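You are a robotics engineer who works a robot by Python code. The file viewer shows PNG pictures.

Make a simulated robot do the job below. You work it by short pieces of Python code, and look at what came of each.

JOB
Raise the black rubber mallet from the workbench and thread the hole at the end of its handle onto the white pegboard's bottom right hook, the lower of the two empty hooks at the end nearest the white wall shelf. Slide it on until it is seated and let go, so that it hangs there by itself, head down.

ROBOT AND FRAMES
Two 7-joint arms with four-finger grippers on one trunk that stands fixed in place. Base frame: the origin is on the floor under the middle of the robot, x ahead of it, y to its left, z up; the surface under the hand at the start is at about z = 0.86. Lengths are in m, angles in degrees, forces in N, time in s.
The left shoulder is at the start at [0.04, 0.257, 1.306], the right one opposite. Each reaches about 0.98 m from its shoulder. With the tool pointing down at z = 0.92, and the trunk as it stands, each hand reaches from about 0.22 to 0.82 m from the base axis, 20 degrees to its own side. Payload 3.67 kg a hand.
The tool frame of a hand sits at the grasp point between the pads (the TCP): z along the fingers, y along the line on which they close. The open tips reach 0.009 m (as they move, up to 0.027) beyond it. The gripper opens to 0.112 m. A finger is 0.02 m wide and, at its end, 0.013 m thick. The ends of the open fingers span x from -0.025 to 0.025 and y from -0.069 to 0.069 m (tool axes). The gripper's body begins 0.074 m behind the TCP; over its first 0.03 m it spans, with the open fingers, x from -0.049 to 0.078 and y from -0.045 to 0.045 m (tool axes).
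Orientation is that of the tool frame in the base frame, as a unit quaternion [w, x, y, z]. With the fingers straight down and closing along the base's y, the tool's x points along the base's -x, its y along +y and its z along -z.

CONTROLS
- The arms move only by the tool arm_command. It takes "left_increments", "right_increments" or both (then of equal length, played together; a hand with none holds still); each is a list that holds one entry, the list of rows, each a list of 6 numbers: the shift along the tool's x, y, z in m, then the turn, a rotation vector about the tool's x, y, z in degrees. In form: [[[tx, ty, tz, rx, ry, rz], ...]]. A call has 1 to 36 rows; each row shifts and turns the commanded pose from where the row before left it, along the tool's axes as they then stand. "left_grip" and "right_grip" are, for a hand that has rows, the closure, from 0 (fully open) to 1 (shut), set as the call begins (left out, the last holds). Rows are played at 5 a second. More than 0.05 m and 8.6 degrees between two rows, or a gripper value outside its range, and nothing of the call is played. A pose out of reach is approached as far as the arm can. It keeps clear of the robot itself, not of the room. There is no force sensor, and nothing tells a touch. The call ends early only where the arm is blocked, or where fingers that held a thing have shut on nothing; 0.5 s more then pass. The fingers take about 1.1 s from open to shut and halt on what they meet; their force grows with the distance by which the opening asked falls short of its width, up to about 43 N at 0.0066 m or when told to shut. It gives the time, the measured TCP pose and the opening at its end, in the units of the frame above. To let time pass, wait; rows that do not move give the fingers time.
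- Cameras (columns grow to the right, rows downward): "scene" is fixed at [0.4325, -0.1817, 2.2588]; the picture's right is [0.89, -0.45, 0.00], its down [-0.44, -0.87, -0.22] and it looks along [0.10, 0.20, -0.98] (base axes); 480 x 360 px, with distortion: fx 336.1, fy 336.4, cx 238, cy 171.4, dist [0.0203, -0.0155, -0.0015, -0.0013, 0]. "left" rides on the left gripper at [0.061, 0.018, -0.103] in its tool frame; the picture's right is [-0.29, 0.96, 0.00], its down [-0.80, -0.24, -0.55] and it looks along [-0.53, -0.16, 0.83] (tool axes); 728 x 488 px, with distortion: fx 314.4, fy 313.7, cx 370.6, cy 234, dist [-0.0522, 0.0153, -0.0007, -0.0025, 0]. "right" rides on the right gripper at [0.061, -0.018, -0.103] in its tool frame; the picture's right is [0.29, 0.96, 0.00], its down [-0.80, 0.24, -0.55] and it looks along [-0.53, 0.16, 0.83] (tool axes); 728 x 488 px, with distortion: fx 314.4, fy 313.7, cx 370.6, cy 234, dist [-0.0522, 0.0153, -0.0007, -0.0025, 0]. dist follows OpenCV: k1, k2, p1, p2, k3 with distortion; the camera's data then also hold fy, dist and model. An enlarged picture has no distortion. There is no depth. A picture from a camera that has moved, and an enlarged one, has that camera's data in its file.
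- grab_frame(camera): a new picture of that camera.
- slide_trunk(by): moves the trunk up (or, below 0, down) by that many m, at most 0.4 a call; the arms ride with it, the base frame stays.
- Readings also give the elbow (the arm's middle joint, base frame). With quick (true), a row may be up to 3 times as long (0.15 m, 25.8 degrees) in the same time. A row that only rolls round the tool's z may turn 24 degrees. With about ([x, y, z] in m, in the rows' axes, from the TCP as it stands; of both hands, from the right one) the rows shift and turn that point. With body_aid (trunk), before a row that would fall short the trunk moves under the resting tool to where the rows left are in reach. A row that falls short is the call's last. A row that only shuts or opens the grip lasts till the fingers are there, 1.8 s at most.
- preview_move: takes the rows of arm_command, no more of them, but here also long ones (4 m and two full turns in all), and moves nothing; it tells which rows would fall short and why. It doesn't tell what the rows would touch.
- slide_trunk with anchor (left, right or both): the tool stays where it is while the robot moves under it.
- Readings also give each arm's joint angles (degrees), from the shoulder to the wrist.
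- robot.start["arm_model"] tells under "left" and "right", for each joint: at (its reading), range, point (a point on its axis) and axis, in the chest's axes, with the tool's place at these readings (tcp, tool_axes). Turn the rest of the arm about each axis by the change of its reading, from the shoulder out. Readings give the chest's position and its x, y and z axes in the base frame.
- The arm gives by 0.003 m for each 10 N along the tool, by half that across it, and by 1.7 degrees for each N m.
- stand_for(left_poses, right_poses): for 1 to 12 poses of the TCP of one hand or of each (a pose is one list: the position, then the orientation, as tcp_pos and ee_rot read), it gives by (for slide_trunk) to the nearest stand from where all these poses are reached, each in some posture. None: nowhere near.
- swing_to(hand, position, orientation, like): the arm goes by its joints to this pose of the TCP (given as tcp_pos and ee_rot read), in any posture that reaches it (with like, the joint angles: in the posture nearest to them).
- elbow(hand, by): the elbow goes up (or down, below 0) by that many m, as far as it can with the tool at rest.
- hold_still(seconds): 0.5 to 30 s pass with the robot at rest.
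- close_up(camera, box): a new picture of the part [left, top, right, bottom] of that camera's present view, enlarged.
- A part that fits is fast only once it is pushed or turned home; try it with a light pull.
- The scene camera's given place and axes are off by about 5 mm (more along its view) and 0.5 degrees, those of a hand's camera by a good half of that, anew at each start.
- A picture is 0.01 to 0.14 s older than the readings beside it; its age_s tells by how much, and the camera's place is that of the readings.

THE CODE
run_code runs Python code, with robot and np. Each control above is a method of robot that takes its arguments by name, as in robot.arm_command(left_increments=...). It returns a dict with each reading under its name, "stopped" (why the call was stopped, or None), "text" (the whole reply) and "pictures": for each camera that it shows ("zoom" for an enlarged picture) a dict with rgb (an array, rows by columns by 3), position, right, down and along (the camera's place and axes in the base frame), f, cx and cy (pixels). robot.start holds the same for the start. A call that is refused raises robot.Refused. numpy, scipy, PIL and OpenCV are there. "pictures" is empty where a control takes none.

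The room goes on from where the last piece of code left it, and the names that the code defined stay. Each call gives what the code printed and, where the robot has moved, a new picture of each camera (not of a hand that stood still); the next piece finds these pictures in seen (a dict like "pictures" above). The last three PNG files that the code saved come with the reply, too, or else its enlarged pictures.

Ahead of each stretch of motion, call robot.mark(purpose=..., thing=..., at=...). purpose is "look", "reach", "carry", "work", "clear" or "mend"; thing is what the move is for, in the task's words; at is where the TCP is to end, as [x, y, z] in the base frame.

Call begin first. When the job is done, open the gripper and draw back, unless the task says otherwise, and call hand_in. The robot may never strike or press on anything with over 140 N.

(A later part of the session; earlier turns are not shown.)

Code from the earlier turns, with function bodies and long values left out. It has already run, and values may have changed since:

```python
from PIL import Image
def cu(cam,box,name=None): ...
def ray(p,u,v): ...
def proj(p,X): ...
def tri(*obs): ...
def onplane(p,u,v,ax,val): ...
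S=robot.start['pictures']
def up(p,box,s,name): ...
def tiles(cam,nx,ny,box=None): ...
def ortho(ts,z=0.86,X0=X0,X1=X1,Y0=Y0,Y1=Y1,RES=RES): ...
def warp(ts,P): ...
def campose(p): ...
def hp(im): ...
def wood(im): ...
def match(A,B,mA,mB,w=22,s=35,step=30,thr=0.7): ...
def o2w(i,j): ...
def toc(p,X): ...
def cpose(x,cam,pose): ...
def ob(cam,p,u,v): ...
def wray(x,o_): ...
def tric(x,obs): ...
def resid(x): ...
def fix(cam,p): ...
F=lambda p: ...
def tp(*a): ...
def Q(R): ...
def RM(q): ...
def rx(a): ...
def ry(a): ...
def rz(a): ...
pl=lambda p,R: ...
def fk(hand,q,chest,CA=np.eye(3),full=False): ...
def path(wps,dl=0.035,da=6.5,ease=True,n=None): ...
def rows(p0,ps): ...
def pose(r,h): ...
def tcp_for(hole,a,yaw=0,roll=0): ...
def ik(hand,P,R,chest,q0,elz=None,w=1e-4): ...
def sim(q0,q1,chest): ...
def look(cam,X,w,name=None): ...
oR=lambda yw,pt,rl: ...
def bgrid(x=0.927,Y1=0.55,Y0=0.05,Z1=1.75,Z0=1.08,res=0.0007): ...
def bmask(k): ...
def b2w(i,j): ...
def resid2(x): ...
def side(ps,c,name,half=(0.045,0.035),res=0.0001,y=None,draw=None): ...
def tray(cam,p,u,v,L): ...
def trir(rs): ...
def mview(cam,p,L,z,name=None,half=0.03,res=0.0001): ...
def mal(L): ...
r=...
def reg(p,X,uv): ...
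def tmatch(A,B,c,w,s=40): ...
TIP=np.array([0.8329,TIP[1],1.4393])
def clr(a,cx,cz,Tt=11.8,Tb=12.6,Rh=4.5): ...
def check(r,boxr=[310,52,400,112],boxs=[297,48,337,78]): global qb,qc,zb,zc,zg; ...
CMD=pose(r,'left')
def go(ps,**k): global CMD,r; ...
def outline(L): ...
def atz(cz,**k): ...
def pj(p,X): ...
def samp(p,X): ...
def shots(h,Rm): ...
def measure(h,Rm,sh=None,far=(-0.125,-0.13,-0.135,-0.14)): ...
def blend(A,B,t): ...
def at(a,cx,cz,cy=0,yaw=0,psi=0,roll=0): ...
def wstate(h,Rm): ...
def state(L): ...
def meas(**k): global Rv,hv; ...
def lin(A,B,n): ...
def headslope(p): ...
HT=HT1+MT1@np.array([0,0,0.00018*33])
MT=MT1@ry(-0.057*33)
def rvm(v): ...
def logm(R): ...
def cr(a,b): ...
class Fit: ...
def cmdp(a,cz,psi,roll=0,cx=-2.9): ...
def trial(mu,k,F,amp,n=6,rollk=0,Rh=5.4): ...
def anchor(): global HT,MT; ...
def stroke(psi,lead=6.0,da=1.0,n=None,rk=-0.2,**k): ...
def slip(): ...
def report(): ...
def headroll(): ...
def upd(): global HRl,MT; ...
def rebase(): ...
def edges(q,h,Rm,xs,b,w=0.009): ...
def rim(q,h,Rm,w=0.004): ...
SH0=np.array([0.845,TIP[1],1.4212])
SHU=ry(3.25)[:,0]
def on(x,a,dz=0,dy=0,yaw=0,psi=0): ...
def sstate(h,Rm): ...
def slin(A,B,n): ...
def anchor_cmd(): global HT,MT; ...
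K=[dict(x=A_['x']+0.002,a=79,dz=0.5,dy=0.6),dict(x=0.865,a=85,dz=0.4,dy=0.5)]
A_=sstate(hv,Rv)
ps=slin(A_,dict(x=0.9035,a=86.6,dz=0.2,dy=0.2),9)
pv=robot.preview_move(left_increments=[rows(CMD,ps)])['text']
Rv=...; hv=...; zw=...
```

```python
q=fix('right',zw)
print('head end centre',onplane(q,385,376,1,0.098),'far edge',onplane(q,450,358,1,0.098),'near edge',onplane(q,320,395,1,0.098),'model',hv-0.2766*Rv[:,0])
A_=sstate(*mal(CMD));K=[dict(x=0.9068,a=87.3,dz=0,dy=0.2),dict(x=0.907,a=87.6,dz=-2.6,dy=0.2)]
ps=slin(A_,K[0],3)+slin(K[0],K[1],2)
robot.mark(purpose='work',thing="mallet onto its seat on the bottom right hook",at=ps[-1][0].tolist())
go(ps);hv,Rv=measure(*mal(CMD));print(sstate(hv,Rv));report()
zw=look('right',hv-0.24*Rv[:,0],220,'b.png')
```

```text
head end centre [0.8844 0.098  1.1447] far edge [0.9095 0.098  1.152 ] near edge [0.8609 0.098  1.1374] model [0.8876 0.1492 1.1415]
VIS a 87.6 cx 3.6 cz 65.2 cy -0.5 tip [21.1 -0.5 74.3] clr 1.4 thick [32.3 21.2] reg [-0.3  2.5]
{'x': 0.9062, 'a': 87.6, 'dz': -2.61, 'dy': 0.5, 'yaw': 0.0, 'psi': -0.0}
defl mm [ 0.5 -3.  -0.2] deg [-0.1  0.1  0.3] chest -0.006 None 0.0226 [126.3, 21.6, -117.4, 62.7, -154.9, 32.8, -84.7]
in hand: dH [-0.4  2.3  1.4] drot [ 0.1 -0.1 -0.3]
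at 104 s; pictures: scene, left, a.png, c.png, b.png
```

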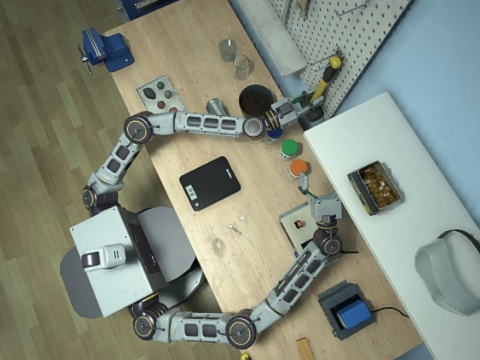

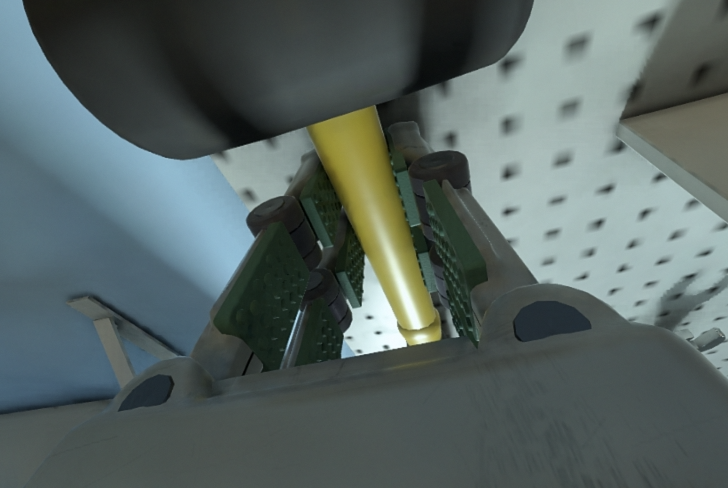

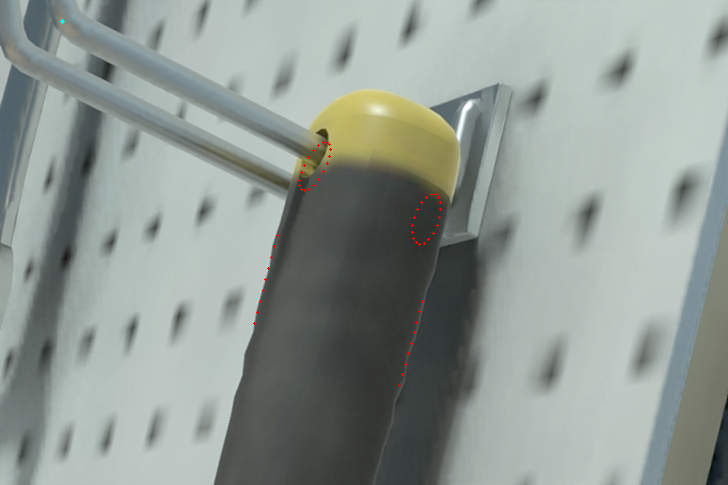

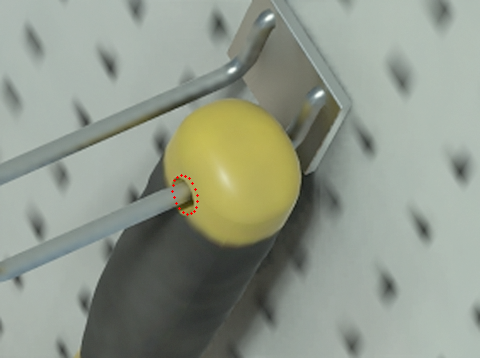

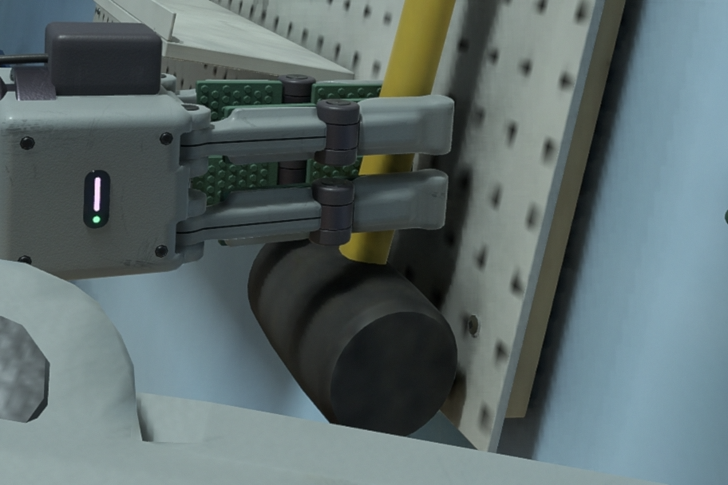

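```python
E=(CMD[0]+[-0.19,0.005,0.02],ry(22)@CMD[1])
ps=path([CMD,(CMD[0]+[-0.06,0,0.004],ry(5)@CMD[1]),E],dl=0.025)
pv=robot.preview_move(left_increments=[rows(CMD,ps)])['text'];print(pv)
if pv.startswith('every'):
    robot.mark(purpose='clear',thing='black rubber mallet',at=E[0].tolist())
    go([CMD],left_grip=0.4);print(r['left_gripper_width'],r['stopped'])
    go(ps,left_grip=0.0);print(r['text'])
    Image.fromarray(robot.grab_frame(camera='right')['pictures']['right']['rgb']).save('a.png')
    f1=look('right',hv,100,'b.png');f2=look('scene',hv-[0,0,0.1],120,'c.png')
```

```text
every row is in reach
0.0668 None
clock: 107.3
left_tcp_pos: [0.6987, 0.1566, 1.2295]
left_ee_rot: [0.626, 0.008, 0.779, -0.015]
left_gripper_width: 0.1122
left_joint angles: [150.1, 36.4, -118.4, 93.3, -109.5, 51.4, -112.8]
left_elbow: [0.2035, 0.4415, 1.1882]
right_tcp_pos: [0.7666, -0.097, 1.2816]
right_ee_rot: [-0.505, 0.42, 0.286, 0.698]
right_gripper_width: 0.1118
right_joint angles: [111.5, 30.8, -92.3, 54.3, 33.9, 42.9, -93.4]
right_elbow: [0.3359, -0.4085, 1.0498]
left joints allow a turn about the tool's z of: [60.0, -300.0]
trunk travel left (down, up): [-0.057, 0.457]
chest position: [0.0034, -0.001, 0.9334]
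chest axes: [[1.0, 0.0, -0.0051], [0.0, 1.0, 0.0001], [0.0051, -0.0001, 1.0]]
at 107 s; pictures: scene, left, a.png, b.png, c.png
```

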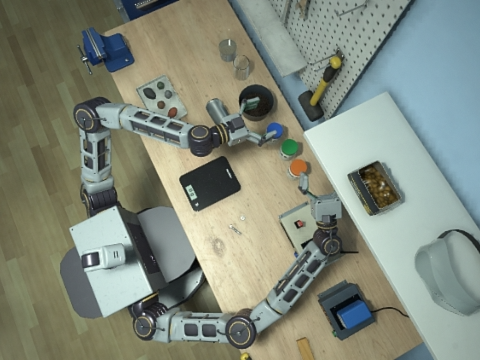

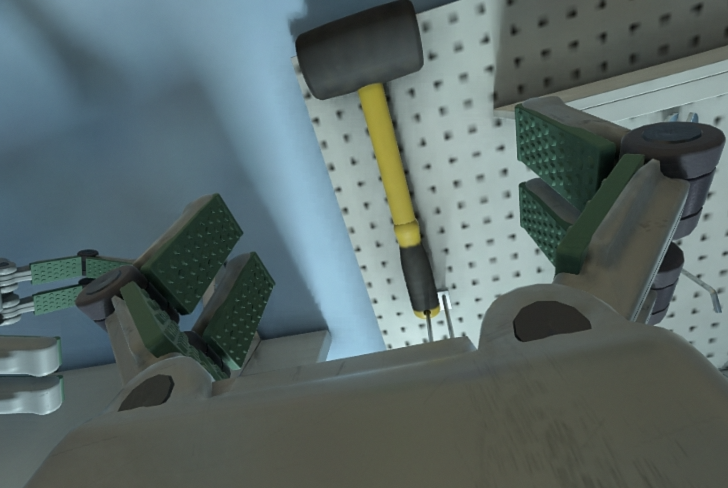

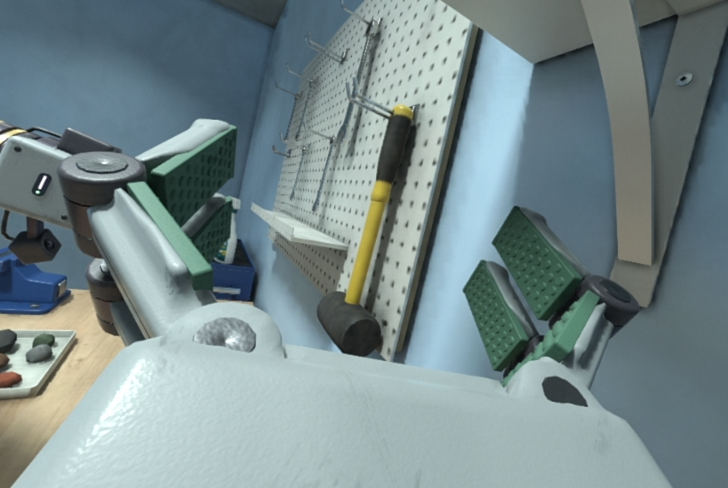

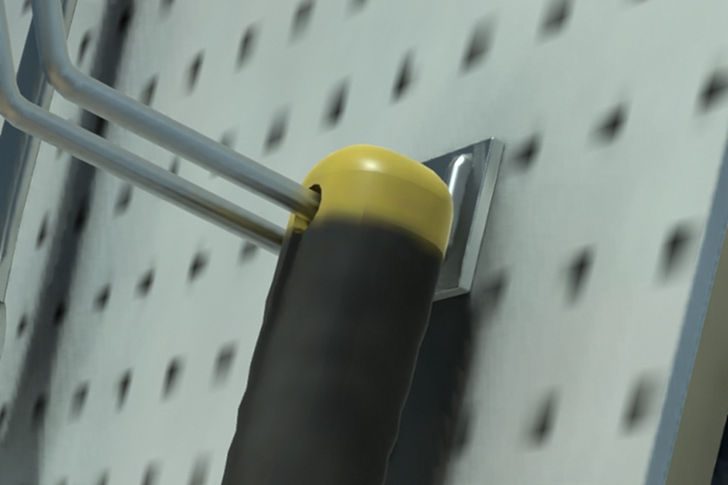

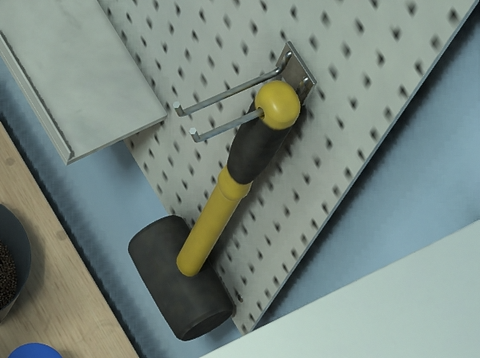

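```python
a0=look('scene',hv-[0,0,0.1],120);robot.hold_still(seconds=2);a1=look('scene',hv-[0,0,0.1],120)
print('head',tmatch(a0['rgb'],a1['rgb'],(185,270),45,10),'end',tmatch(a0['rgb'],a1['rgb'],(277,105),30,10))
n=robot.grab_frame(camera='scene')['pictures']['scene']['rgb']
Image.fromarray(np.hstack([S['scene']['rgb'],n])).resize((1440,540)).save('a.png')
```

```text
head (array([184.9998, 270.0032]), np.float32(0.9994671)) end (array([276.9921, 105.0076]), np.float32(0.9997358))
at 109 s; pictures: scene, a.png
```

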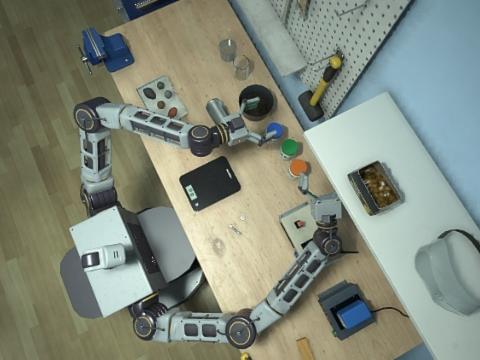

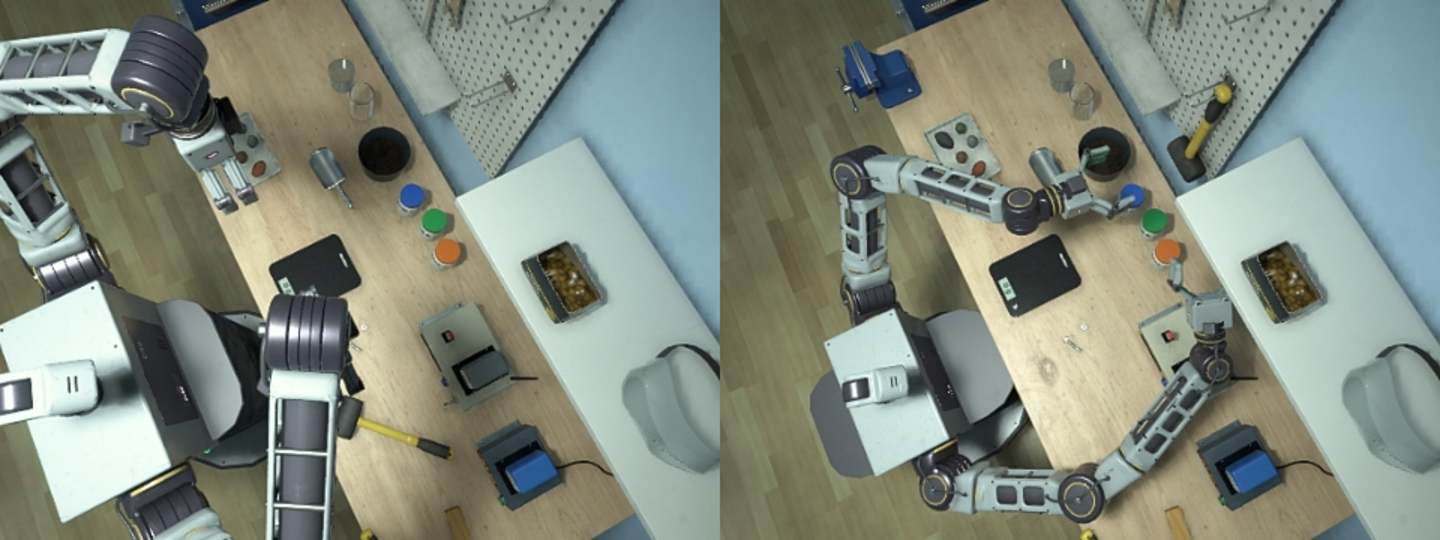

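Request:
hand_in()

```text
Handed in.
```

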